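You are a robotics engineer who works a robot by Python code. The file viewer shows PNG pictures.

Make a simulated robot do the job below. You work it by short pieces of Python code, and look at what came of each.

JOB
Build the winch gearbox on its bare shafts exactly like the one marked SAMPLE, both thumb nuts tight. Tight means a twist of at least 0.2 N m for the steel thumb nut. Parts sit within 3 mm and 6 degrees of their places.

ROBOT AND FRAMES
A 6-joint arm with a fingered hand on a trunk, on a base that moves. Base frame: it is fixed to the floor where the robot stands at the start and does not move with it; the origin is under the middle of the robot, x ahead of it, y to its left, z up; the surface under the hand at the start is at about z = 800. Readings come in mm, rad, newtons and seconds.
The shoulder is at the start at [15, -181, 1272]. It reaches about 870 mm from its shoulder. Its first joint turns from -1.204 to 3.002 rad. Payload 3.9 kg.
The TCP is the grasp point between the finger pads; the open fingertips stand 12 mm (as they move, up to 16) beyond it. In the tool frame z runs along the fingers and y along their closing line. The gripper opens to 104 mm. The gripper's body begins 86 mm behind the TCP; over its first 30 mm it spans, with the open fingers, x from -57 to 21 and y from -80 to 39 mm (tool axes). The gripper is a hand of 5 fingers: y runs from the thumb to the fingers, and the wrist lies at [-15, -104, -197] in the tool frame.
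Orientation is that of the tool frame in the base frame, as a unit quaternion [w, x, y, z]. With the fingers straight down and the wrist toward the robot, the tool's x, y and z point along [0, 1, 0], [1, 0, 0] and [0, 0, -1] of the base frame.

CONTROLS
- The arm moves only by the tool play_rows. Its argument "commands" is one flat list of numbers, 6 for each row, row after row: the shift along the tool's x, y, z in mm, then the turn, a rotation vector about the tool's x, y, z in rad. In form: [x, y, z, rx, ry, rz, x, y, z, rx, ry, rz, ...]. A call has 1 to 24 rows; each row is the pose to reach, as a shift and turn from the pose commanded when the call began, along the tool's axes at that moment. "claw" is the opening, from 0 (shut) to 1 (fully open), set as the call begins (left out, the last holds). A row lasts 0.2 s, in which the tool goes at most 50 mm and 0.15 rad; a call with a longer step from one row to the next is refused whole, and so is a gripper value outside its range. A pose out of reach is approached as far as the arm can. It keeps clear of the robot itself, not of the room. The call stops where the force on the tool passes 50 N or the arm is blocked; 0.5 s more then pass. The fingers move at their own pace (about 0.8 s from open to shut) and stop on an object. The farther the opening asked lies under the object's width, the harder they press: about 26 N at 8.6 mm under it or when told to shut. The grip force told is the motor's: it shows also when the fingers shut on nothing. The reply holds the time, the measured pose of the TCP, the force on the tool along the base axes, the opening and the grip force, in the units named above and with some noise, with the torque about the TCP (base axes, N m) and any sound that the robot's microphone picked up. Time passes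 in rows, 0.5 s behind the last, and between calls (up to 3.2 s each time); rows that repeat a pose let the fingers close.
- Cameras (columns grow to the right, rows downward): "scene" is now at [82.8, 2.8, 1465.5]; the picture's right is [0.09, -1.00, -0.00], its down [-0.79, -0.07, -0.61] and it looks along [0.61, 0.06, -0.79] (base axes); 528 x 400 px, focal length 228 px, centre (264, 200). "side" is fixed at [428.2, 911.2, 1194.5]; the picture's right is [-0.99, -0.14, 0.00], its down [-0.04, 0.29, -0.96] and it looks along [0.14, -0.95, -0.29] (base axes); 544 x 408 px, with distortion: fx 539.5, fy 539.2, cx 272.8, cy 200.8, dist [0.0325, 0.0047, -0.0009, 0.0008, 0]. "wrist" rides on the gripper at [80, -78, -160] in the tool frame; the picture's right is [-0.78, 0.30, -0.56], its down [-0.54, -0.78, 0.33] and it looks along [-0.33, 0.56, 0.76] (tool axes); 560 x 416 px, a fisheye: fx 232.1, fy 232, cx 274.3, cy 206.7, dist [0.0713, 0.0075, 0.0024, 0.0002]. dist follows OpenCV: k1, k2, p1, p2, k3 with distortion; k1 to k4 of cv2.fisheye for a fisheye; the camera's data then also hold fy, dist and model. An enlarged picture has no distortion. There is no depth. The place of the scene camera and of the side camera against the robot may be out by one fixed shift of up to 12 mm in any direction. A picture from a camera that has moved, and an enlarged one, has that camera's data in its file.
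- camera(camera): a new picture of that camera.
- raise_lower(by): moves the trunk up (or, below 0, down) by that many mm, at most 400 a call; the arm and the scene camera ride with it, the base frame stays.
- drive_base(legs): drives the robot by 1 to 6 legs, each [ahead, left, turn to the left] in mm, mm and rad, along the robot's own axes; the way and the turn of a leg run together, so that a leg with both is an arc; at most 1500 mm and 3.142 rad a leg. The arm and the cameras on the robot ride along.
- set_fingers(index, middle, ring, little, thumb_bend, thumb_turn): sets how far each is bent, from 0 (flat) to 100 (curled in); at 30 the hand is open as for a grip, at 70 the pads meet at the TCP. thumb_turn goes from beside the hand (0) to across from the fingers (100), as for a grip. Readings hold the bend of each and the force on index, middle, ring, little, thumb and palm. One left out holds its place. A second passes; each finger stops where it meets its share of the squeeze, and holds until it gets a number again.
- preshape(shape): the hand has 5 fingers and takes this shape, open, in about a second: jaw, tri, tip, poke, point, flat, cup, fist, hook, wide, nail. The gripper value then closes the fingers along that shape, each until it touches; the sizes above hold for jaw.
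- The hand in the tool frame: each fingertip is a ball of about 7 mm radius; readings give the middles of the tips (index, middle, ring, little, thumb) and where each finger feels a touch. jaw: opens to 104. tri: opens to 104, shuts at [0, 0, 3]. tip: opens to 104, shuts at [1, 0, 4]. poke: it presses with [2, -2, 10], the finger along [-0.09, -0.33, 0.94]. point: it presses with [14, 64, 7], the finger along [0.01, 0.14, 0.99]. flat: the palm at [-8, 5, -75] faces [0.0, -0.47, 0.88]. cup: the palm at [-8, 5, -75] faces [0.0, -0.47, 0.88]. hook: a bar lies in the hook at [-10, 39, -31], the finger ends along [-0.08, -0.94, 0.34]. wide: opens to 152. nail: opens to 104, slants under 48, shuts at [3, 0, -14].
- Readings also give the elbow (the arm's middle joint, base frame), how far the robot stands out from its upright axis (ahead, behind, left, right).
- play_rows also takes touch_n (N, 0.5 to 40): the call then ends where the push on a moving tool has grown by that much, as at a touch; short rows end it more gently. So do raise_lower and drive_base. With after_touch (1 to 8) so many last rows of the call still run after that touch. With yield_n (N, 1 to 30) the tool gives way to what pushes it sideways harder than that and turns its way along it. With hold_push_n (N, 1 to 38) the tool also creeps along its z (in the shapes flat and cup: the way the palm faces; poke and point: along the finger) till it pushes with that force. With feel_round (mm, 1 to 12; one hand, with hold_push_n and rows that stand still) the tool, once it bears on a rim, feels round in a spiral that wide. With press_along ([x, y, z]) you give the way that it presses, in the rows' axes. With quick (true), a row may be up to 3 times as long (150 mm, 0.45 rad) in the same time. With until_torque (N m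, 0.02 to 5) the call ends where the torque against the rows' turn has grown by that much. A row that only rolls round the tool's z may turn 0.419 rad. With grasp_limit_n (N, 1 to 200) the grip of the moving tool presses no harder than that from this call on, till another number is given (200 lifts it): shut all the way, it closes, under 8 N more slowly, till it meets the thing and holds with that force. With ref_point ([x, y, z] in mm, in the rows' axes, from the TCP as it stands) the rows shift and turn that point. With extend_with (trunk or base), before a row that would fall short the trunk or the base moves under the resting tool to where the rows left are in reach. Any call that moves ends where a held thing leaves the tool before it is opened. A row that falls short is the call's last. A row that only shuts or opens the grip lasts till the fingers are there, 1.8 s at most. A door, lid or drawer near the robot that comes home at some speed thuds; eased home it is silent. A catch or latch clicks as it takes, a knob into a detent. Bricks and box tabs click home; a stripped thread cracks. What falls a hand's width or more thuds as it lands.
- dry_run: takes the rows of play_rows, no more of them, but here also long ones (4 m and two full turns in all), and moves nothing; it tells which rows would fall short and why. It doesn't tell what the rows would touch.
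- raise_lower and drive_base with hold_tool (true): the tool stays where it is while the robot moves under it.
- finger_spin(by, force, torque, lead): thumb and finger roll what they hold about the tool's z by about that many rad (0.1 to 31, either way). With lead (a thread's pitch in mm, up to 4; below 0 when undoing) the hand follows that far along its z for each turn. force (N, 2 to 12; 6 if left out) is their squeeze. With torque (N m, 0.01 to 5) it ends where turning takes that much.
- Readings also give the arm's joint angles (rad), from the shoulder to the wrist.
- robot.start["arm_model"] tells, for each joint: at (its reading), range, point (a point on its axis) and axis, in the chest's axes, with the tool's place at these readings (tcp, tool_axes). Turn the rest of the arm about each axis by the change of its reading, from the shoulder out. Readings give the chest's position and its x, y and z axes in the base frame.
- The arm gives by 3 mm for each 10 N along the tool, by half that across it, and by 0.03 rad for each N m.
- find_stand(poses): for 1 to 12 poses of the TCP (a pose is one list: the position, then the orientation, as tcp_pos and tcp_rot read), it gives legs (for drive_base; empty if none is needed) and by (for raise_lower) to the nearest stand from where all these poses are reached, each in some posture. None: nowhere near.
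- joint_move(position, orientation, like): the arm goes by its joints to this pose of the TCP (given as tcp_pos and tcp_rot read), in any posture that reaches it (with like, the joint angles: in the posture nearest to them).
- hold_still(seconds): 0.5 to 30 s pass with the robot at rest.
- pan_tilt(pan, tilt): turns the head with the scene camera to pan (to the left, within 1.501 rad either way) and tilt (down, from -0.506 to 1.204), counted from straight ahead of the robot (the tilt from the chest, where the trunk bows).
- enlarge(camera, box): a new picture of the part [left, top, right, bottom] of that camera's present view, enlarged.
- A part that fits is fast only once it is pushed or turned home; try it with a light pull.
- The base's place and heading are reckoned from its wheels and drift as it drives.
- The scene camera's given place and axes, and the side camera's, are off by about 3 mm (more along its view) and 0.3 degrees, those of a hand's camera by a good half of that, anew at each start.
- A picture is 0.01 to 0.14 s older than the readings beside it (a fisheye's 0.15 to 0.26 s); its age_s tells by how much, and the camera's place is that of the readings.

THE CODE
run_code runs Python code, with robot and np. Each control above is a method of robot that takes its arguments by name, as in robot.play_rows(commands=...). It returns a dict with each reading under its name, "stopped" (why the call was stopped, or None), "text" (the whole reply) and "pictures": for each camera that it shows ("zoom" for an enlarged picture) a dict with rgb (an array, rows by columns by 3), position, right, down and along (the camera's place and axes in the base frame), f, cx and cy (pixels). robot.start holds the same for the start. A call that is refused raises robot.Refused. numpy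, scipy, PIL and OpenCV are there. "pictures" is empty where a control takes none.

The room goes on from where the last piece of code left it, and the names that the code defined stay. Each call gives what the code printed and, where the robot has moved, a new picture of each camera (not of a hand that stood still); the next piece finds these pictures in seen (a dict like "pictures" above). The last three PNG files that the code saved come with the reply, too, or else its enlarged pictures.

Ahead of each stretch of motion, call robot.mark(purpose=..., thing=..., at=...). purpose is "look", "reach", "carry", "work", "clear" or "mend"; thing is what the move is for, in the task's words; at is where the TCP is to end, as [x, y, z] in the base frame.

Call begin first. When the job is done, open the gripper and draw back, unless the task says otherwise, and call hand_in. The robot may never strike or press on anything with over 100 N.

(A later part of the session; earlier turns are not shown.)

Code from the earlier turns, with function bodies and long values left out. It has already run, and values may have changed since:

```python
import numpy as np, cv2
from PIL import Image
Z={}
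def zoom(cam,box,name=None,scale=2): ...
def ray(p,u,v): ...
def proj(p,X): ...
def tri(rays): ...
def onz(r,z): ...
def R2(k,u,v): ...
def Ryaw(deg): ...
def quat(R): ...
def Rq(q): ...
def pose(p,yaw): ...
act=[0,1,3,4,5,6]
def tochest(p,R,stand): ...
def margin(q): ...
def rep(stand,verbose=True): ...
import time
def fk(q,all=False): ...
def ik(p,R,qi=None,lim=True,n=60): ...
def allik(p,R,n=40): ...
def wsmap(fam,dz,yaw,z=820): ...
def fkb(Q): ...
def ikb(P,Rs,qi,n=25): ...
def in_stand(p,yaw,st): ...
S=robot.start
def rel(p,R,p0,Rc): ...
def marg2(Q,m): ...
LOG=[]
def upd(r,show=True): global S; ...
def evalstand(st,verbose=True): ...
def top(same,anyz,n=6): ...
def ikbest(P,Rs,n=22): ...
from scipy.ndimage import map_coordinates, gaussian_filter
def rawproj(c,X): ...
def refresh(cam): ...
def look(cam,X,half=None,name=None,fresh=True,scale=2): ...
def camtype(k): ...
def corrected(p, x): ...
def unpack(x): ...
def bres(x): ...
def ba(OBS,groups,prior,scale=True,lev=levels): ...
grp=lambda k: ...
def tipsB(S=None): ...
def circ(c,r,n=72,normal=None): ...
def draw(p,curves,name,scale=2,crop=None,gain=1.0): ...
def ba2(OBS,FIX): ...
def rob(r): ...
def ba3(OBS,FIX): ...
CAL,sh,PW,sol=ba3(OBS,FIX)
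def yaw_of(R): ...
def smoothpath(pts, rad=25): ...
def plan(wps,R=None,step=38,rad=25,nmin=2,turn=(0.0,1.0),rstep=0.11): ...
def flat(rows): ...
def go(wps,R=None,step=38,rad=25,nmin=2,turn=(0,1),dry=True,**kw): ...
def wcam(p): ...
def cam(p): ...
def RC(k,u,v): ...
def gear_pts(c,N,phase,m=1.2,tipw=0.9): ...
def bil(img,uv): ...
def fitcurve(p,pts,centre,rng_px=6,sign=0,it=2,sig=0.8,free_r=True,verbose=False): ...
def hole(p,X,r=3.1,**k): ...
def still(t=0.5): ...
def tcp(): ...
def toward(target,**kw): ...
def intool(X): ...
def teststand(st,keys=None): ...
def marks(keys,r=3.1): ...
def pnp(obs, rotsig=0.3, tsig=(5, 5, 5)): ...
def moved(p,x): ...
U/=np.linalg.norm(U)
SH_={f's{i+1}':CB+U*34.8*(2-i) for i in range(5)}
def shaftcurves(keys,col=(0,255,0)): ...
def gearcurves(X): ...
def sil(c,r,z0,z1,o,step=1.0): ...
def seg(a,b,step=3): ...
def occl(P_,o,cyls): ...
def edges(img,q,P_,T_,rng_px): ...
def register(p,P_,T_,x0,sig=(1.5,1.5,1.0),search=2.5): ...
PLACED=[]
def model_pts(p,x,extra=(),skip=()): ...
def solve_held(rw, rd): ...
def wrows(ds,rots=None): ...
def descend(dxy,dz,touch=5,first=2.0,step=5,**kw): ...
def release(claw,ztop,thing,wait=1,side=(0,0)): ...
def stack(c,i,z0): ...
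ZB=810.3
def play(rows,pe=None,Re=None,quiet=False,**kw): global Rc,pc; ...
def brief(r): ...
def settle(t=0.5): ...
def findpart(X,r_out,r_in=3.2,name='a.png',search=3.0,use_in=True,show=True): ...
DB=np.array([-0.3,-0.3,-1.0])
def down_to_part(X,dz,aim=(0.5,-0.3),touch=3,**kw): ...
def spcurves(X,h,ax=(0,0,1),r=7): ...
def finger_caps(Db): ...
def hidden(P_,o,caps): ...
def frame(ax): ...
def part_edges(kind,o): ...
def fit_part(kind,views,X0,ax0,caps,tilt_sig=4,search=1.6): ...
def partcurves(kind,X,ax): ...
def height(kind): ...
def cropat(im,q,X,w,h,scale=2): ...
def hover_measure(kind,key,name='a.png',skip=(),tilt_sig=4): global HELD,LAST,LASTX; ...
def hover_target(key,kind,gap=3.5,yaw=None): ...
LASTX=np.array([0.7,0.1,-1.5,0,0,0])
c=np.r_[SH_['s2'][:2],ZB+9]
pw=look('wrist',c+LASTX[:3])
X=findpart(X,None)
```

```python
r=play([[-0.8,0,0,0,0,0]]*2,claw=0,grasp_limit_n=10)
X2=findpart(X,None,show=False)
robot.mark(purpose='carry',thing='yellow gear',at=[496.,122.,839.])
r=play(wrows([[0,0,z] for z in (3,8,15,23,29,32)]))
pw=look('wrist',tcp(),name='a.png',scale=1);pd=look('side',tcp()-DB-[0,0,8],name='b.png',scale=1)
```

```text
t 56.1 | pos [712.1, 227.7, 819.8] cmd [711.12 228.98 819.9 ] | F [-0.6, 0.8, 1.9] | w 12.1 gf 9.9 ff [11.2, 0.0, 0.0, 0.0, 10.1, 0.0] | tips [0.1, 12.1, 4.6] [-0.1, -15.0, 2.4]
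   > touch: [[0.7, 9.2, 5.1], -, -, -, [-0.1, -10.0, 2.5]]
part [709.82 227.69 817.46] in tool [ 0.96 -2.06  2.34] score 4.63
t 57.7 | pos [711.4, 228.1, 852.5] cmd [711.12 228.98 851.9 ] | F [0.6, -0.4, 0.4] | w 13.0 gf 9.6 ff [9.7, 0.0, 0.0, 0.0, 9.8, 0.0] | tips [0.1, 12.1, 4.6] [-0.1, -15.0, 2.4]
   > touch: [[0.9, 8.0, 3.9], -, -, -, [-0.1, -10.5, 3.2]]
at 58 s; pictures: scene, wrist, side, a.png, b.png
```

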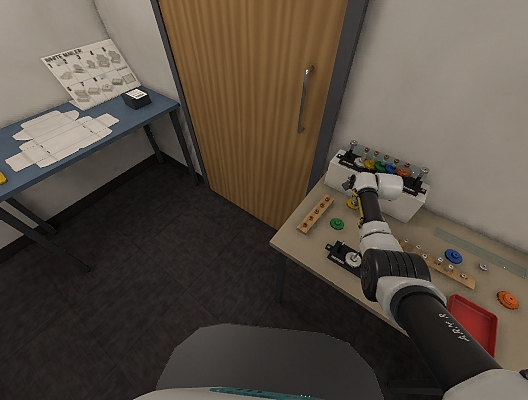

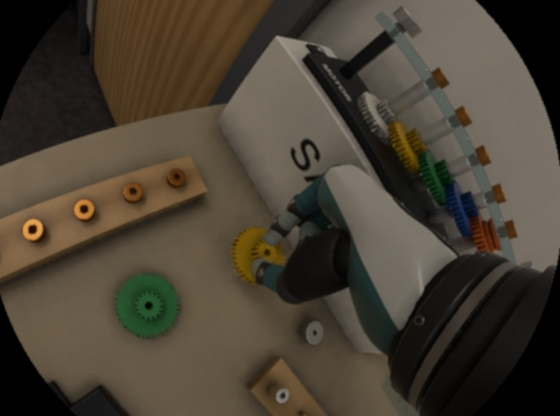

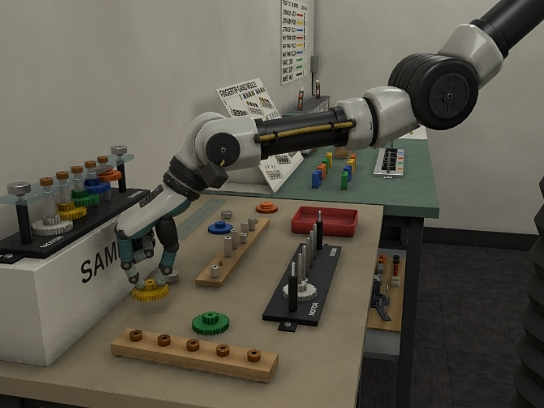

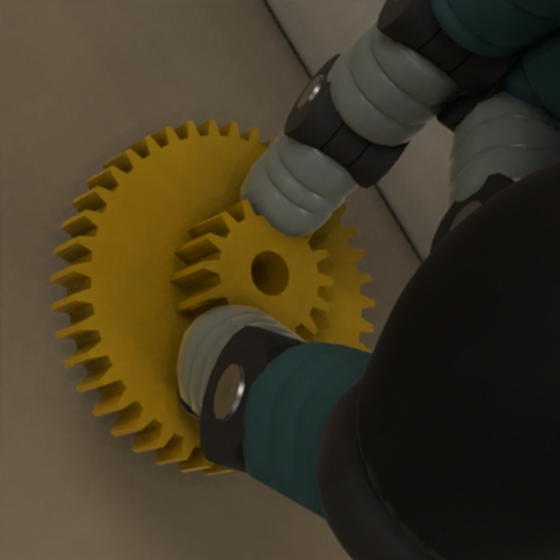

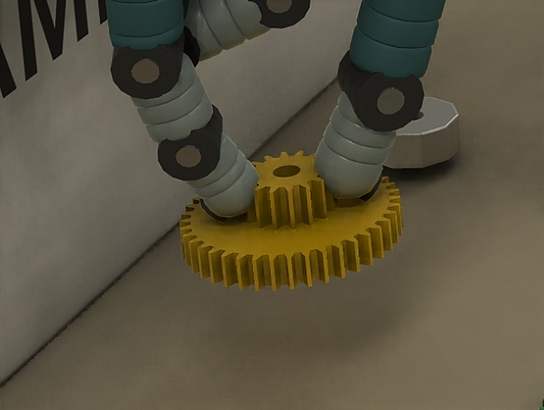

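```python
from scipy.optimize import minimize
def teeth(N,rr,rt,wr,wt,z,nf=4):
    P_=[];T_=[]
    for k in range(N):
        a=2*np.pi*k/N;er=np.array([np.cos(a),np.sin(a),0]);et=np.array([-np.sin(a),np.cos(a),0])
        for sg in (1,-1):
            p0=er*rr+sg*et*wr/2;p1=er*rt+sg*et*wt/2;d=(p1-p0)/np.linalg.norm(p1-p0)
            for t in np.linspace(0.15,0.85,nf): P_.append(p0+(p1-p0)*t);T_.append(d)
        P_.append(er*rt);T_.append(et)
        b=a+np.pi/N;P_.append(np.array([np.cos(b),np.sin(b),0])*rr);T_.append(np.array([-np.sin(b),np.cos(b),0]))
    P_=np.array(P_);P_[:,2]=z;return P_,np.array(T_)
WHEEL=teeth(42,23.7,26.25,2.35,0.7,-10);PINION=teeth(16,8.1,10.85,2.1,0.6,0)
def Rzd(d): c,s=np.cos(np.radians(d)),np.sin(np.radians(d));return np.array([[c,-s,0],[s,c,0],[0,0,1]])
def gradimg(p,sig=0.8):
    img=gaussian_filter(np.sqrt(p['rgb'].astype(float)+4)*16,(sig,sig,0));return np.gradient(img,axis=1),np.gradient(img,axis=0)
def escore(G,q,P_,T_):
    uv=proj(q,P_);tn=proj(q,P_+T_*0.3)-uv;nm=np.stack([tn[:,1],-tn[:,0]],1);nm/=np.linalg.norm(nm,axis=1)[:,None]
    g=np.linalg.norm(bil(G[0],uv)*nm[:,:1]+bil(G[1],uv)*nm[:,1:],axis=1);return np.sqrt(g).mean()
def fit_teeth(model,N,views,X,caps,cyls=(),free_tilt=True,free_xy=False,extra_mask=None):
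    """views: (picture, camera, shift). returns phase in degrees, axis, shift"""
    Gs=[gradimg(p) for p,q,sl in views];ms=[]
    for p,q,sl in views:
        Pw=X+sl+model[0];m=~hidden(Pw,q['position'],[(a+sl,b+sl,r+1) for a,b,r in caps])
        if len(cyls): m&=~occl(Pw,q['position'],cyls)
        uv=proj(q,Pw);m&=(uv>6).all(1)&(uv<np.array(p['rgb'].shape[1::-1])-6).all(1)
        if extra_mask is not None: m&=extra_mask(Pw)
        ms.append(m)
    def sc(v):
        A=frame([v[1]*0.0175,v[2]*0.0175,1])@Rzd(v[0]);d=np.array([v[3],v[4],0])*0.1
        return -sum(escore(G,q,X+d+sl+model[0][m]@A.T,model[1][m]@A.T) for G,(p,q,sl),m in zip(Gs,views,ms))+0.002*(v[3]**2+v[4]**2)*(1 if free_xy else 10)
    pitch=360/N;c=[]
    for tx in (np.arange(-6,6.1,1.5) if free_tilt else [0]):
        for ty in (np.arange(-6,6.1,1.5) if free_tilt else [0]):
            for ph in np.arange(-pitch/2,pitch/2,pitch/10): c.append((sc([ph,tx,ty,0,0]),ph,tx,ty))
    c.sort();best=None
    for s0,ph,tx,ty in c[:3]:
        if free_tilt: r=minimize(sc,[ph,tx,ty,0,0],method='Nelder-Mead',options=dict(xatol=0.02,fatol=1e-4,initial_simplex=np.array([ph,tx,ty,0,0])+np.vstack([np.zeros(5),np.eye(5)*0.5])));v=r.x
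        else:
            r=minimize(lambda u: sc([u[0],0,0,u[1],u[2]]),[ph,0,0],method='Nelder-Mead',options=dict(xatol=0.02,fatol=1e-4,initial_simplex=np.array([ph,0,0])+np.vstack([np.zeros(3),np.eye(3)*1.0])));v=np.array([r.x[0],0,0,r.x[1],r.x[2]])
        if best is None or r.fun<best[0]: best=(r.fun,v)
    v=best[1];A=frame([v[1]*0.0175,v[2]*0.0175,1])@Rzd(v[0]);d=np.array([v[3],v[4],0])*0.1
    return v[0],A[:,2],d,-best[0],[X+d+sl+model[0][m]@A.T for (p,q,sl),m in zip(views,ms)]
settle()
pw=look('wrist',tcp());pd=look('side',tcp()-DB-[0,0,8])
x=np.r_[DB,0,0,0];qw=moved(pw,x);qd=cam(pd);R=Rq(S['tcp_rot'])
Xg=tcp()+R@np.array([0.0,-1.8,2.3])-DB;caps=finger_caps(DB)
X,ax,slide,pts=fit_part(('gear',),[(pw,qw),(pd,qd)],Xg,np.array([0,0,1.]),caps,tilt_sig=0.01,search=2.5)
t0=time.time();ph,ax,d,s_,tp=fit_teeth(WHEEL,42,[(pw,qw,slide),(pd,qd,0*slide)],X,caps,cyls=[(X,11,X[2]-10,X[2])]);print(time.time()-t0)
print(X,slide,'phase',ph,'tilt',np.degrees(ax[:2]),d,s_,'in tool',R.T@(X+slide+DB-tcp()),R.T@ax)
a=draw(qw,[circ(X+slide,3.2,30),(tp[0],(255,0,255))],None,gain=1.6);b=draw(qd,[circ(X,3.2,30),(tp[1],(255,0,255))],None,gain=1.6)
Image.fromarray(np.hstack([cropat(a,qw,X-[0,0,10],760,820),cropat(b,qd,X-[0,0,9],520,820)])).save('a.png')
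```

```text
0.9113168716430664
[709.54 229.39 851.86] [ 0.66 -0.28  0.49] phase -2.463419065363051 tilt [-1.27  1.61] [-0.18 -0.02  0.  ] 5.882983233621483 in tool [ 1.05 -1.04  0.95] [ 0.03 -0.01 -1.  ]
at 58 s; pictures: scene, wrist, side, a.png
```

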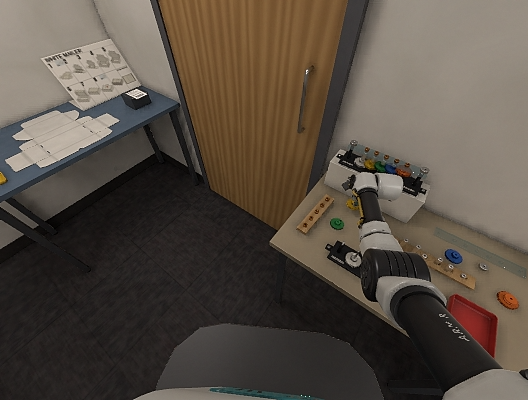

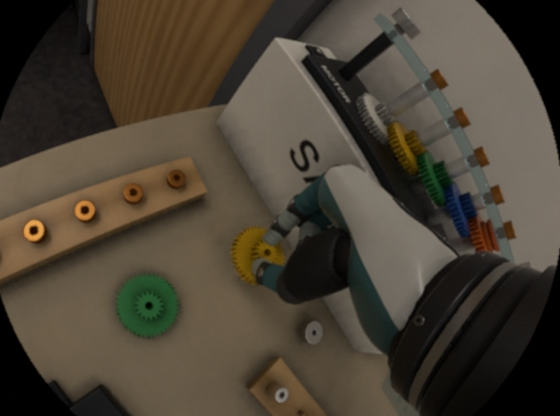

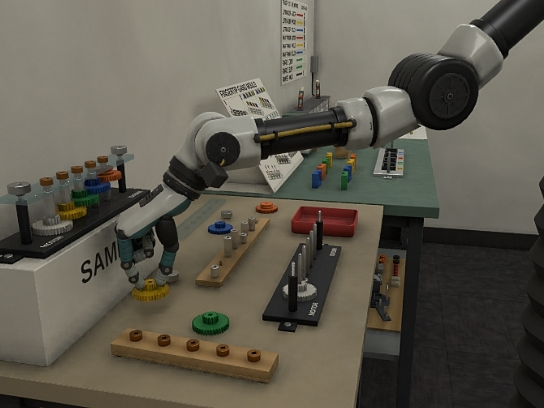

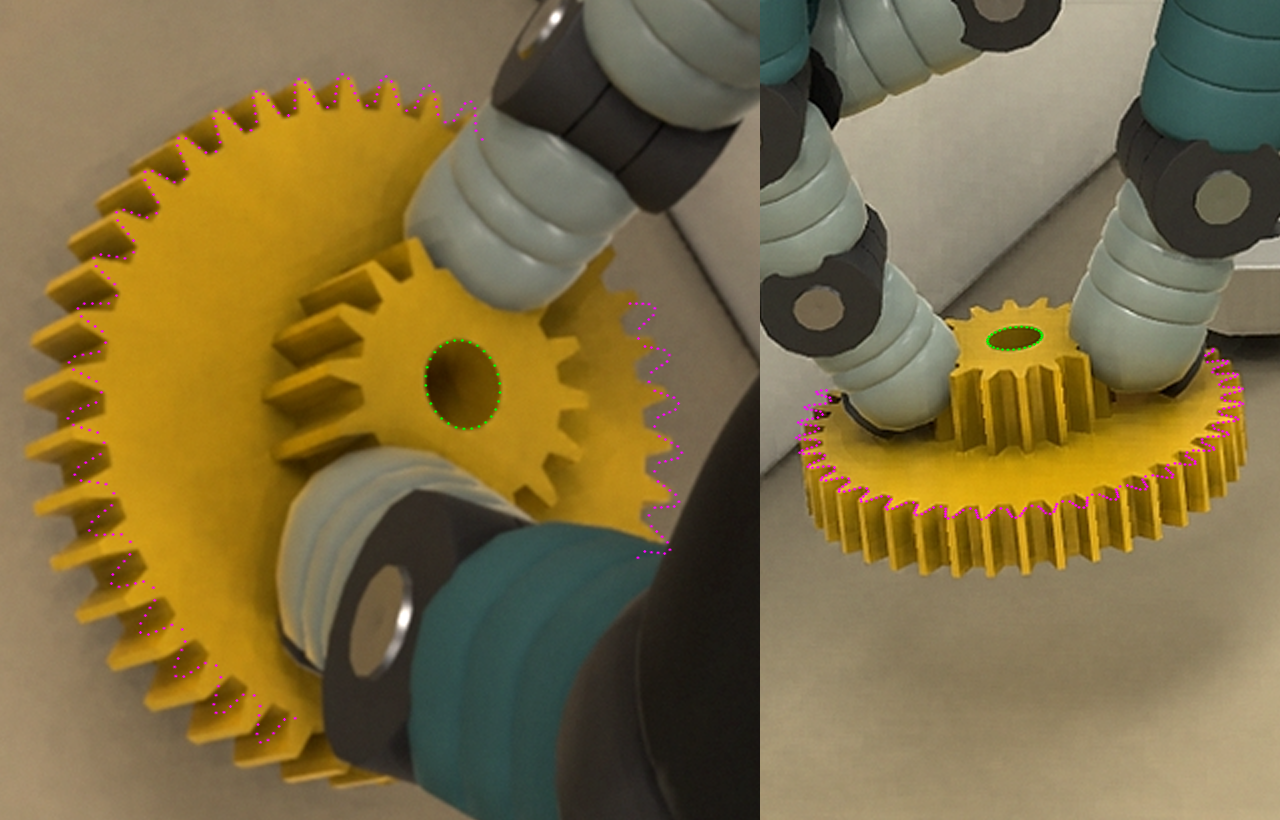

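```python
HELD=(R.T@(X+slide+DB-tcp()),R.T@ax)
ALPHA=np.degrees(np.arctan2(-U[1],-U[0]))
def wrap(a,p): return (a+p/2)%p-p/2
def gear_measure(key,prev=None,name='a.png'):
    """bore offset at the bottom, and the turn that puts the teeth into the previous pinion's gaps"""
    global HELD
    kind=('gear',);hover_measure(kind,key,name=None or 'tmp.png')
    L_=LAST;X=L_['X'];caps=finger_caps(LASTX[:3])
    pw=look('wrist',X+LASTX[:3]-[0,0,8]);qw=moved(pw,LASTX)
    ph,ax,d,s_,tp=fit_teeth(WHEEL,42,[(pw,qw,L_['slide']),(L_['pd'],L_['qd'],np.zeros(3))],X,caps,cyls=[(X,PIN_R,X[2]-10,X[2])])
    B=X+d-ax*18;HELD=(HELD[0],Rq(S['tcp_rot']).T@ax)
    print('wheel phase %.2f'%ph,'tilt',np.degrees(ax[:2]),'d',d,'score %.2f'%s_,'| BOTTOM off',B-SH_[key])
    ims=[cropat(draw(qw,[circ(X+L_['slide'],3.2,30),(tp[0],(255,0,255))],None,gain=1.5),qw,X-[0,0,10],760,760)];turn=None
    if prev:
        c=np.r_[SH_[prev][:2],ZB+18+9*(int(prev[1])-1)]
        pp=look('wrist',c+LASTX[:3]);qp=moved(pp,LASTX)
        php,_,dp,sp,tq=fit_teeth(PINION,16,[(pp,qp,np.zeros(3))],c,caps,cyls=[(c,3.4,c[2],877),(X,27,X[2]-18,X[2]-10)],free_tilt=False,free_xy=True)
        a=wrap(php-ALPHA,22.5);want=ALPHA+180-a*16/42+180/42;turn=wrap(want-ph,360/42)
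        print('pinion phase %.2f'%php,dp,'score %.2f'%sp,'| TURN (deg, about up) %.2f'%turn)
        ims.append(cropat(draw(qp,[(tq[0],(255,0,255))],None,gain=1.4),qp,c,400,760))
    Image.fromarray(np.hstack(ims)).save('b.png')
    return B-SH_[key],turn
PIN_R=11
LASTX=np.array([-0.6,-0.4,-1.2,0,0,0]);CMDOFF=np.array([0.6,0.5,0.5])
kind=('gear',)
t=hover_target('s2',kind,gap=4.5,yaw=38.3)-CMDOFF;print(t)
r=go([[690,218,890],[t[0]+45,t[1]+20,t[2]+11],[t[0],t[1],t[2]+10],t],R=38.3,rad=25,step=32,turn=(0.1,0.85))
settle();brief(S)
e,turn=gear_measure('s2','s1')
```

```text
[496.03 121.55 898.89]
t 61.7 | pos [495.9, 121.5, 899.6] cmd [496.03 121.55 898.89] | F [-1.2, 0.6, 0.6] | w 13.0 gf 9.7 ff [9.5, 0.0, 0.0, 0.0, 9.7, 0.0] | tips [0.1, 12.1, 4.6] [-0.5, -14.6, 1.6]
   > touch: [[0.7, 8.7, 3.7], -, -, -, [-0.7, -11.0, 3.2]]
t 62.2 | pos [495.3, 120.6, 900.4] cmd [496.03 121.55 898.89] | F [-0.3, 0.2, -1.2] | w 13.0 gf 9.5 ff [9.6, 0.0, 0.0, 0.1, 9.7, 0.0] | tips [0.1, 12.1, 4.6] [-0.5, -14.6, 1.6]
   > mean force: [0.07, -0.35, -0.08]
   > touch: [[1.0, 7.5, 4.6], -, -, -, [-0.4, -9.6, 2.7]]
reg [-0.86 -1.43  0.73] inl 0.89/105 | slide 0.16 inl ['0.83/60', '0.98/60'] | tilt deg [-1.58  1.27] | in tool [-0.59 -1.4   2.08]
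bottom off shaft [-0.5  -1.99  2.36] top off [-0.99 -1.59 20.35]
wheel phase -3.90 tilt [1.48 2.31] d [0.05 0.08 0.  ] score 6.52 | BOTTOM off [-1.41 -2.24  2.37]
pinion phase -8.08 [0.3 0.1 0. ] score 3.98 | TURN (deg, about up) -0.38
at 62 s; pictures: scene, wrist, side, tmp.png, b.png
```

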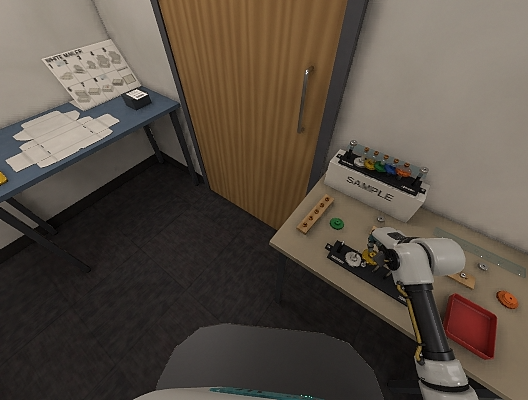

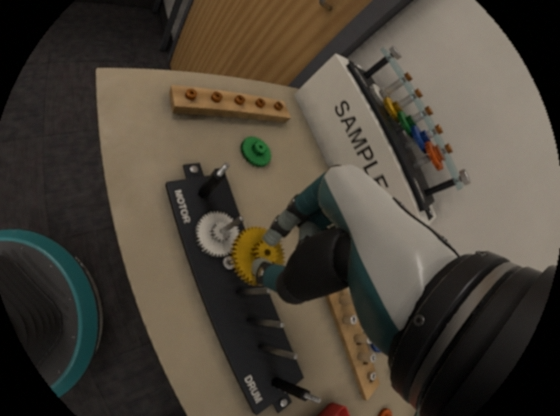

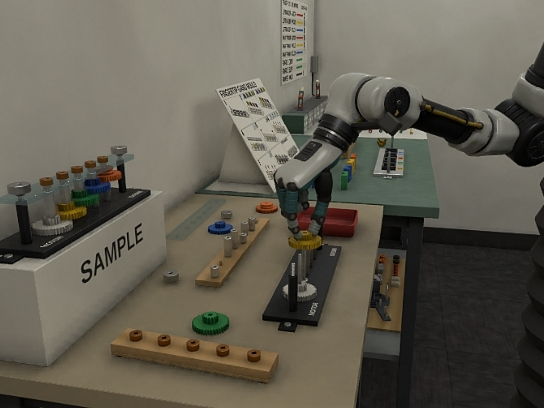

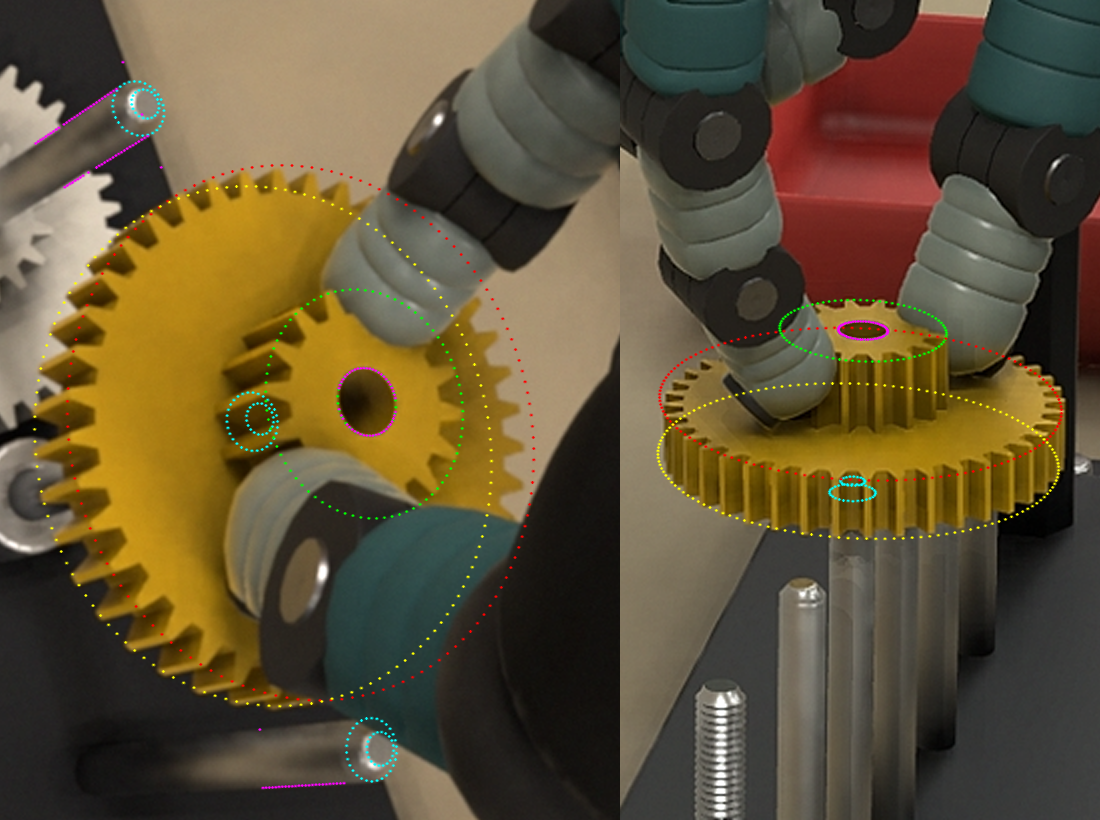

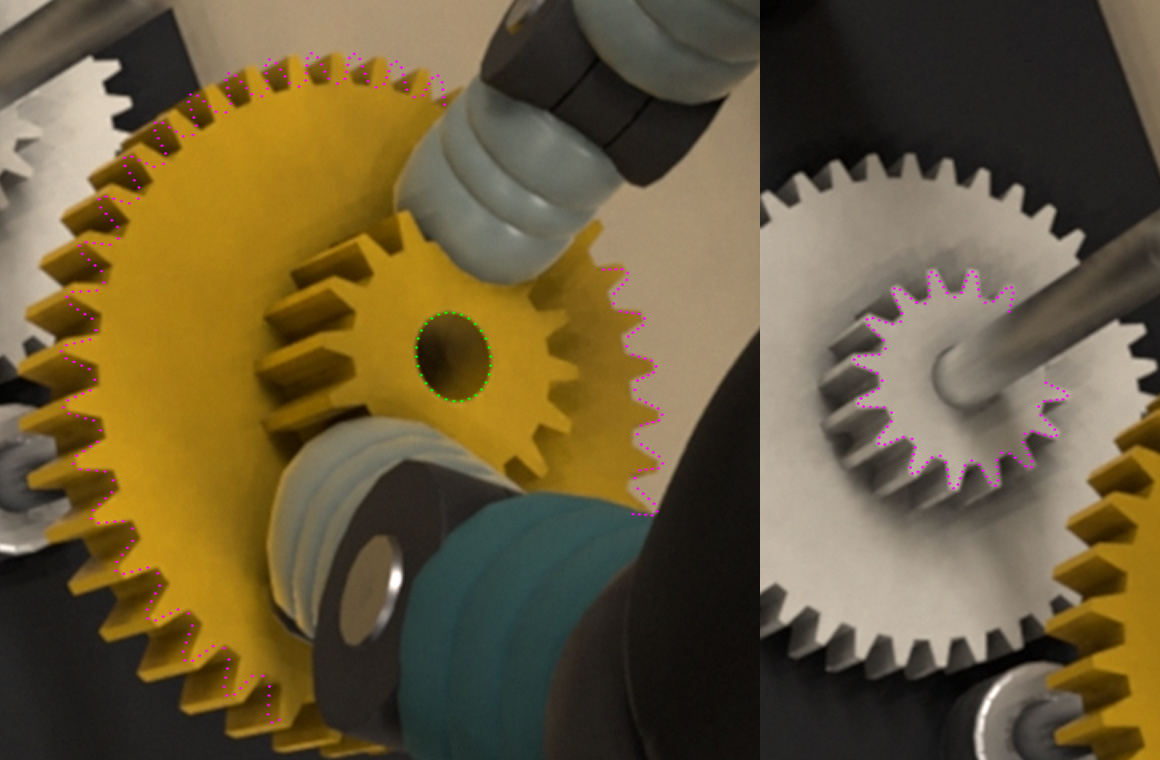

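```python
def count(p,q,X,r,z,Ns):
    a=np.linspace(0,2*np.pi,1440,endpoint=False);P_=np.array(X)+np.stack([r*np.cos(a),r*np.sin(a),0*a+z],1)
    I=bil(p['rgb'].astype(float),proj(q,P_));P2=np.array(X)+np.stack([(r-3)*np.cos(a),(r-3)*np.sin(a),0*a+z],1)
    I0=bil(p['rgb'].astype(float),proj(q,P2));s=np.minimum(np.linalg.norm(I-I0,axis=1),25)
    F=np.abs(np.fft.rfft(s-s.mean()))/len(a);return {n:round(F[n],1) for n in Ns}
q=cam(Z['w1_white']);Xw=onz(ray(q,610.5/2,488.5/2),818.5)
print('white',count(Z['w1_white'],q,Xw,25.2,-10,range(39,47)),count(Z['w1_white'],q,Xw,9.8,0,range(14,19)))
q=cam(Z['w5a']);Xw=onz(ray(q,333/2,795/2),817.5)
print('green',count(Z['w5a'],q,Xw,25.2,-10,range(39,47)),count(Z['w5a'],q,Xw,9.8,0,range(14,19)))
for k,c,uv in [('yellow','s_left',(698,204)),('blue','s_sp',(828,239)),('orange','s_right',(801,529))]:
    q=cam(Z[c]);Xw=onz(ray(q,uv[0]/2,uv[1]/2),818.5)
    print(k,count(Z[c],q,Xw,25.2,-10,range(39,47)),count(Z[c],q,Xw,9.8,0,range(14,19)))
```

```text
white {39: np.float64(0.2), 40: np.float64(5.1), 41: np.float64(0.3), 42: np.float64(0.1), 43: np.float64(0.0), 44: np.float64(0.1), 45: np.float64(0.1), 46: np.float64(0.1)} {14: np.float64(0.1), 15: np.float64(0.4), 16: np.float64(5.9), 17: np.float64(0.4), 18: np.float64(0.1)}
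green {39: np.float64(0.2), 40: np.float64(4.7), 41: np.float64(0.7), 42: np.float64(0.2), 43: np.float64(0.1), 44: np.float64(0.0), 45: np.float64(0.0), 46: np.float64(0.1)} {14: np.float64(0.6), 15: np.float64(0.3), 16: np.float64(5.6), 17: np.float64(0.4), 18: np.float64(0.1)}
yellow {39: np.float64(0.0), 40: np.float64(0.0), 41: np.float64(0.0), 42: np.float64(0.0), 43: np.float64(0.0), 44: np.float64(0.0), 45: np.float64(0.0), 46: np.float64(0.0)} {14: np.float64(0.1), 15: np.float64(0.7), 16: np.float64(1.5), 17: np.float64(1.5), 18: np.float64(0.9)}
blue {39: np.float64(0.4), 40: np.float64(0.8), 41: np.float64(0.8), 42: np.float64(0.3), 43: np.float64(0.1), 44: np.float64(0.2), 45: np.float64(0.1), 46: np.float64(0.1)} {14: np.float64(0.2), 15: np.float64(0.8), 16: np.float64(3.3), 17: np.float64(1.1), 18: np.float64(0.3)}
orange {39: np.float64(0.2), 40: np.float64(0.4), 41: np.float64(0.4), 42: np.float64(0.2), 43: np.float64(0.1), 44: np.float64(0.1), 45: np.float64(0.1), 46: np.float64(0.0)} {14: np.float64(0.0), 15: np.float64(0.1), 16: np.float64(0.1), 17: np.float64(0.1), 18: np.float64(0.0)}
at 62 s; pictures: none, as the robot has not moved
```

```python
WHEEL=teeth(40,23.6,26.2,2.5,0.8,-10)
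def gear_measure(key,prev=None):
    global HELD
    kind=('gear',);hover_measure(kind,key,name='a.png')
    L_=LAST;X=L_['X'];caps=finger_caps(LASTX[:3])
    pw=look('wrist',X+LASTX[:3]-[0,0,8]);qw=moved(pw,LASTX)
    ph,ax,d,s_,tp=fit_teeth(WHEEL,40,[(pw,qw,L_['slide']),(L_['pd'],L_['qd'],np.zeros(3))],X,caps,cyls=[(X,PIN_R,X[2]-10,X[2])])
    B=X+d-ax*18;HELD=(HELD[0],Rq(S['tcp_rot']).T@ax)
    print('wheel phase %.2f'%ph,'tilt',np.degrees(ax[:2]),'d',d,'score %.2f'%s_,'| BOTTOM off',B-SH_[key])
    a=draw(moved(L_['pw'],LASTX),shaftcurves(SH_,(0,255,255))+[(tp[0],(255,0,255)),circ(X+L_['slide'],3.2,30)],None,gain=1.5)
    b=draw(L_['qd'],shaftcurves([key],(0,255,255))+[(tp[1],(255,0,255)),circ(X,3.2,30)],None,gain=1.3)
    ims=[cropat(a,moved(L_['pw'],LASTX),(X+SH_[key])/2,600,820),cropat(b,L_['qd'],X-[0,0,9],440,820)];turn=None
    if prev:
        c=np.r_[SH_[prev][:2],ZB+18+9*(int(prev[1])-1)]
        pp=look('wrist',c+LASTX[:3]);qp=moved(pp,LASTX)
        php,_,dp,sp,tq=fit_teeth(PINION,16,[(pp,qp,np.zeros(3))],c,caps,cyls=[(c,3.4,c[2],877),(X,27,X[2]-18,X[2]-10)],free_tilt=False,free_xy=True)
        a=wrap(php-ALPHA,22.5);want=ALPHA+180-a*16/40+4.5;turn=wrap(want-ph,9)
        print('pinion phase %.2f'%php,dp,'score %.2f'%sp,'| TURN (deg, about up) %.2f'%turn)
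        ims.append(cropat(draw(qp,[(tq[0],(255,0,255))],None,gain=1.4),qp,c,300,820))
    Image.fromarray(np.hstack(ims)).save('a.png')
    return B-SH_[key],turn
e,turn=gear_measure('s2','s1')
```

```text
reg [-0.94 -1.45  1.02] inl 0.90/107 | slide 0.04 inl ['1.00/60', '0.98/59'] | tilt deg [1.49 2.31] | in tool [-0.49 -1.52  1.82]
bottom off shaft [-1.45 -2.31  2.42] top off [-0.98 -1.58 20.4 ]
wheel phase -3.28 tilt [1.18 1.26] d [-0.01  0.02  0.  ] score 9.24 | BOTTOM off [-1.36 -1.96  2.4 ]
pinion phase -8.04 [0.28 0.06 0.  ] score 3.99 | TURN (deg, about up) 3.53
at 62 s; pictures: a.png
```

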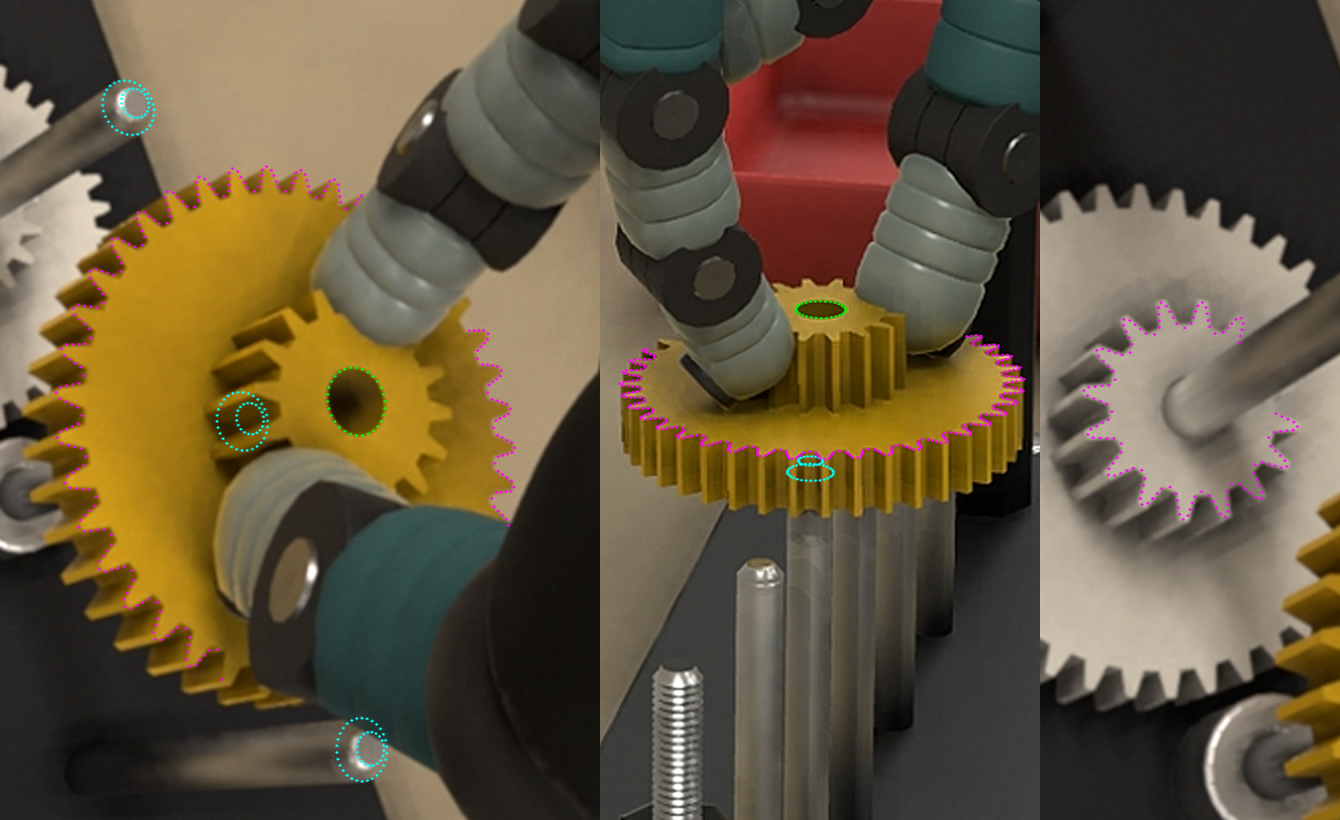

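```python
NUDGES=[]
def nudge(d,turn=0.0,n=2,**kw):
    q_before=np.array(S['joint angles']);t_before=tcp();true_before=tcp()-LASTX[:3]
    rows=wrows([np.array(d,float)*f for f in ((0.6,1) if n==2 else np.linspace(0,1,n+1)[1:])],[-np.radians(turn)*f for f in ((0.6,1) if n==2 else np.linspace(0,1,n+1)[1:])])
    r=play(rows,quiet=True,**kw)
    if r['stopped']: brief(r)
    settle();print('asked',np.array(d),'reading moved',tcp()-t_before,'dq',(np.array(S['joint angles'])-q_before)[act]*1000,'ff',S['finger forces'],'F',S['mean force'])
nudge([1.3,1.9,0],turn=3.5)
e,turn=gear_measure('s2','s1')
```

```text
asked [1.3 1.9 0. ] reading moved [3.5 3.3 0.6] dq [ 12.  17. -11.  56.  -2. -58.] ff [9.5, 0.0, 0.0, 0.0, 9.8, 0.1] F [-0.14, -0.08, 0.26]
reg [-1.26 -1.89  1.66] inl 0.92/133 | slide 0.19 inl ['1.00/60', '1.00/58'] | tilt deg [1.21 1.28] | in tool [-0.07 -3.6   1.38]
bottom off shaft [0.59 0.66 2.73] top off [ 0.97  1.07 20.72]
wheel phase 0.16 tilt [1.14 1.32] d [-0.01  0.02  0.  ] score 9.14 | BOTTOM off [0.6  0.68 2.73]
pinion phase -8.02 [0.22 0.16 0.  ] score 4.19 | TURN (deg, about up) 0.08
at 63 s; pictures: scene, wrist, side, a.png
```

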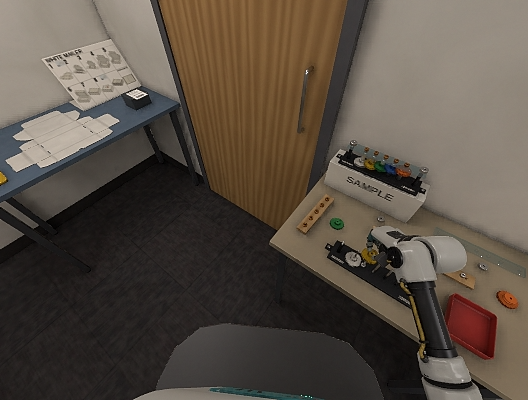

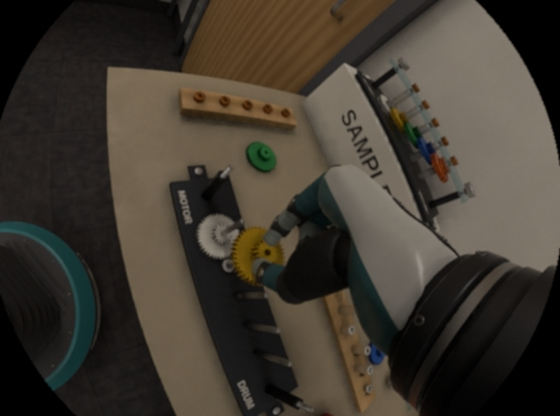

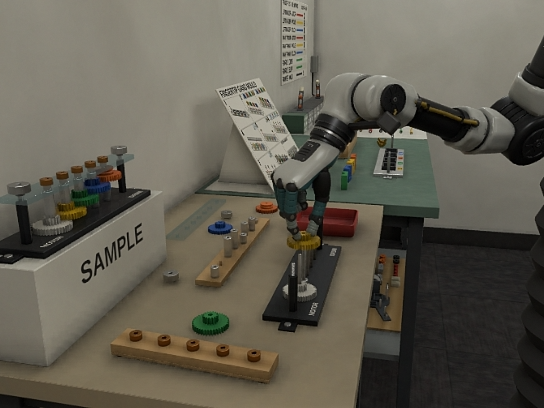

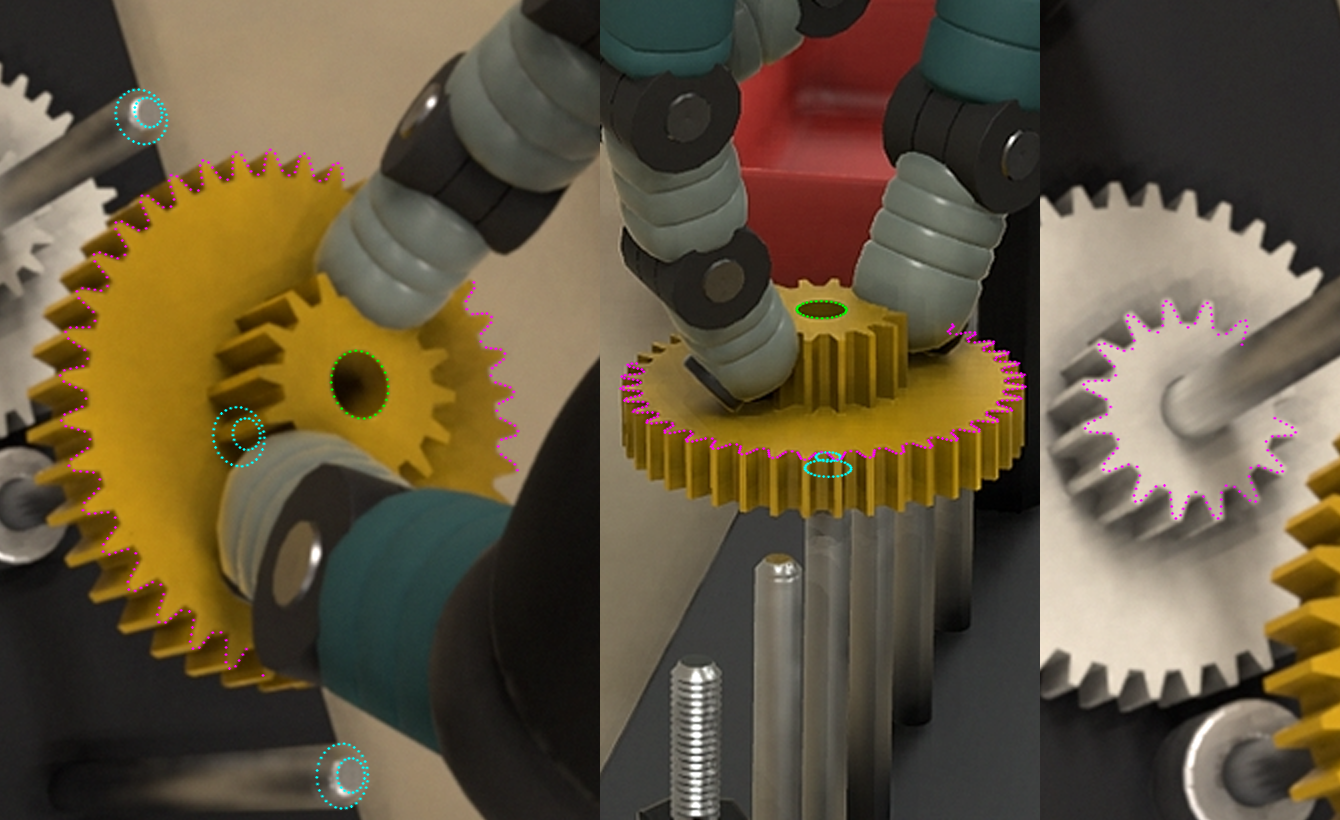

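```python
def camtool():
    p=refresh('wrist');R=Rq(S['tcp_rot']);A=np.stack([p['right'],p['down'],p['along']],1)
    return R.T@(p['position']-tcp()),(R.T@A).T
np.set_printoptions(precision=3)
print(camtool(),S['tcp_rot'],S['tcp_pos'])
r0=robot.start;R=Rq(r0['tcp_rot']);p=r0['pictures']['wrist'];print(R.T@(p['position']-r0['tcp_pos']),(R.T@np.stack([p['right'],p['down'],p['along']],1)).T)
for k,l in (('w1_white',LOG[1]),('w5a',[l for l in LOG if l['clock']==25.3][0])):
    R=Rq(l['tcp_rot']);p=Z[k];print(k,R.T@(p['position']-l['tcp_pos']),(R.T@np.stack([p['right'],p['down'],p['along']],1)).T)
np.set_printoptions(precision=2)
```

```text
(array([  80.544,  -79.544, -160.431]), array([[-0.775,  0.296, -0.559],
       [-0.536, -0.775,  0.333],
       [-0.335,  0.558,  0.759]])) [-0.001, 0.41, 0.912, -0.002] [498.8, 123.9, 901.0]
[  81.052  -77.4   -159.671] [[-0.775  0.297 -0.558]
 [-0.536 -0.777  0.331]
 [-0.335  0.556  0.761]]
w1_white [  81.213  -77.376 -161.263] [[-0.775  0.295 -0.559]
 [-0.536 -0.777  0.332]
 [-0.336  0.557  0.76 ]]
w5a [  79.697  -76.65  -160.359] [[-0.777  0.297 -0.556]
 [-0.534 -0.777  0.332]
 [-0.334  0.555  0.762]]
at 63 s; pictures: none, as the robot has not moved
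```

```python
CTP=np.array([80.6,-77.7,-160.4]);CTA=np.array([[-0.7755,0.2963,-0.558],[-0.5355,-0.7765,0.332],[-0.335,0.5565,0.7605]]).T
Uu,_,Vt=np.linalg.svd(CTA);CTA=Uu@Vt
_look=look
def look(camera,X,half=None,name=None,fresh=True,scale=2):
    p=_look(camera,X,half,name,fresh,scale)
    if camera=='wrist':
        R=Rq(S['tcp_rot']);p['position']=tcp()+R@CTP;p['right'],p['down'],p['along']=(R@CTA).T;p['tcp']=tcp()
    return p
r=descend([-0.6,-0.6],61.6,touch=4)
g=np.r_[SH_['s2'][:2],ZB+27]
pd=look('side',g);draw(cam(pd),gearcurves(g),'a.png',gain=1.3,crop=(200,150,900,700))
```

```text
t 67.3 | pos [497.5, 123.5, 838.9] cmd [496.73 122.85 837.29] | F [0.8, 0.2, 2.5] | w 13.0 gf 9.6 ff [10.5, 0.2, 0.0, 0.1, 9.3, 0.0] | tips [0.1, 12.1, 4.6] [0.0, -15.0, 2.6]
   > touch: [[1.4, 8.2, 4.4], -, -, -, [0.1, -10.3, 2.6]]
at 68 s; pictures: scene, wrist, side, a.png
```

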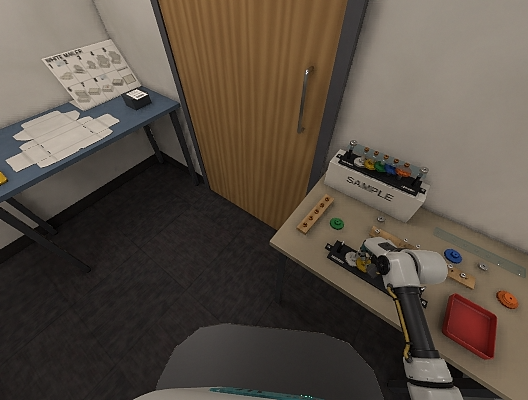

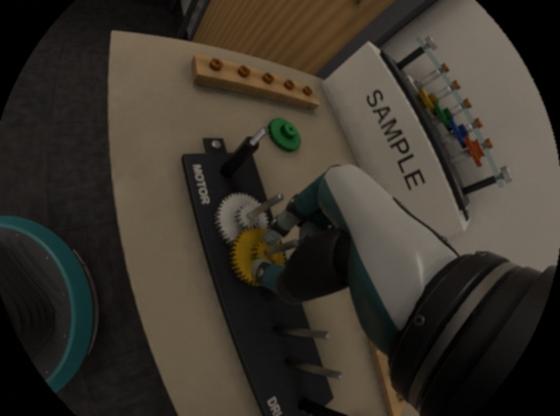

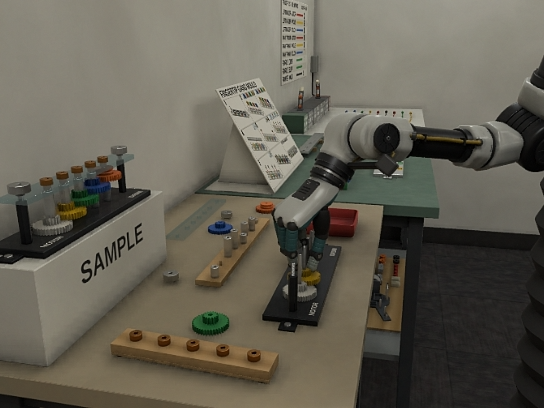

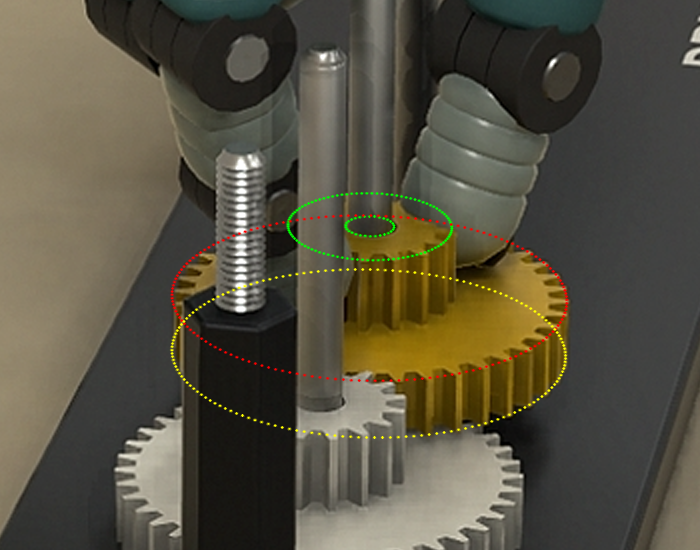

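```python
r=release(0.25,899,'yellow gear')
PLACED+=[(SH_['s2'],26.2,ZB+9,ZB+17),(SH_['s2'],11,ZB+17,ZB+27)]
DB=np.array([-0.3,-0.3,-0.3])
X=PW['sp0']+DB
robot.mark(purpose='reach',thing='18 mm spacer for the third shaft',at=[float(X[0]),float(X[1]),827.])
r=go([[560,120,899],[X[0],X[1],876],[X[0],X[1],X[2]+15]],R=38,rad=30)
settle();brief(S)
X=findpart(X,7)
```

```text
t 69.4 | pos [496.5, 121.2, 899.6] cmd [496.73 122.85 899.  ] | F [0.0, 0.4, -1.0] | w 25.8 gf 0.2 ff [0.0, 0.0, 0.1, 0.0, 0.1, 0.0] | tips [0.3, 19.9, 4.3] [-0.2, -20.7, 3.2]
t 71.5 | pos [643.1, 116.9, 844.5] cmd [642.69 116.8  845.28] | F [0.5, 0.1, 0.2] | w 26.0 gf 0.1 ff [0.0, 0.0, 0.0, 0.0, 0.0, 0.0] | tips [0.3, 19.9, 4.3] [-0.2, -20.7, 3.2]
t 72.0 | pos [642.9, 117.0, 845.3] cmd [642.69 116.8  845.28] | F [0.3, 0.3, 0.3] | w 26.0 gf 0.1 ff [0.1, 0.1, 0.1, 0.0, 0.0, 0.0] | tips [0.3, 19.9, 4.3] [-0.2, -20.7, 3.2]
   > mean force: [0.1, 0.42, 0.02]
part [642.33 115.95 830.28] in tool [-0.48 -1.09 15.02] score 3.78
at 72 s; pictures: scene, wrist, side, a.png
```

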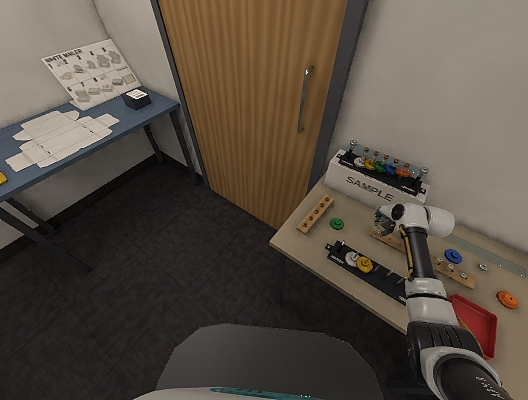

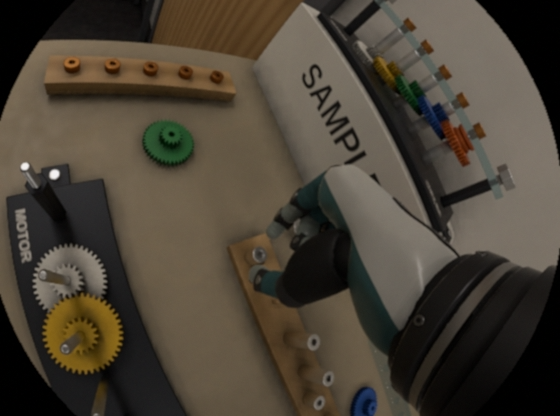

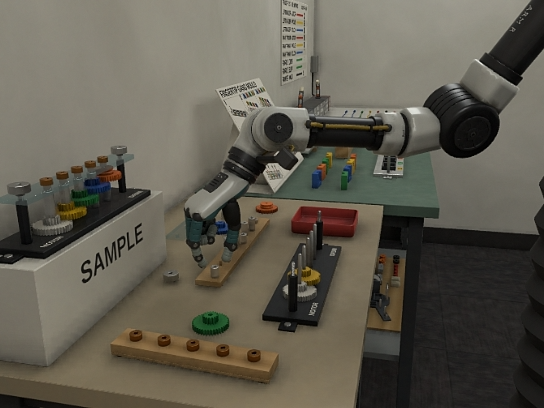

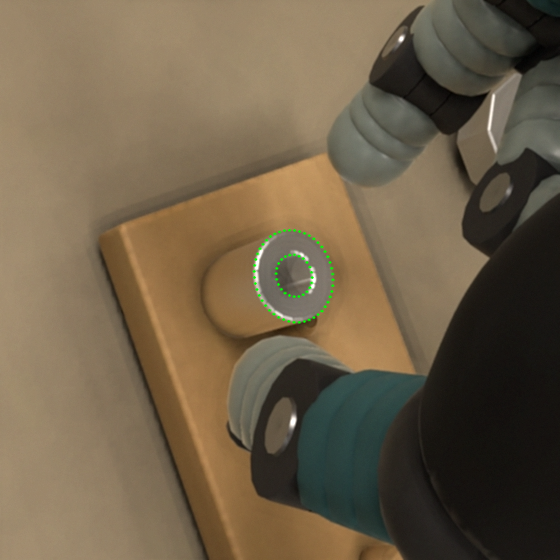

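```python
r=down_to_part(X,18.0,aim=(0.6,-0.4))
X2=findpart(X,7)
```

```text
t 74.2 | pos [643.0, 114.9, 827.9] cmd [642.81 115.53 827.28] | F [-1.3, 0.2, -0.1] | w 26.0 gf 0.0 ff [0.0, 0.0, 0.0, 0.0, 0.1, 0.0] | tips [0.3, 19.9, 4.3] [-0.2, -20.7, 3.2]
part [641.77 114.89 830.28] in tool [ 0.74 -0.98 -2.38] score 3.58
at 74 s; pictures: scene, wrist, side, a.png
```

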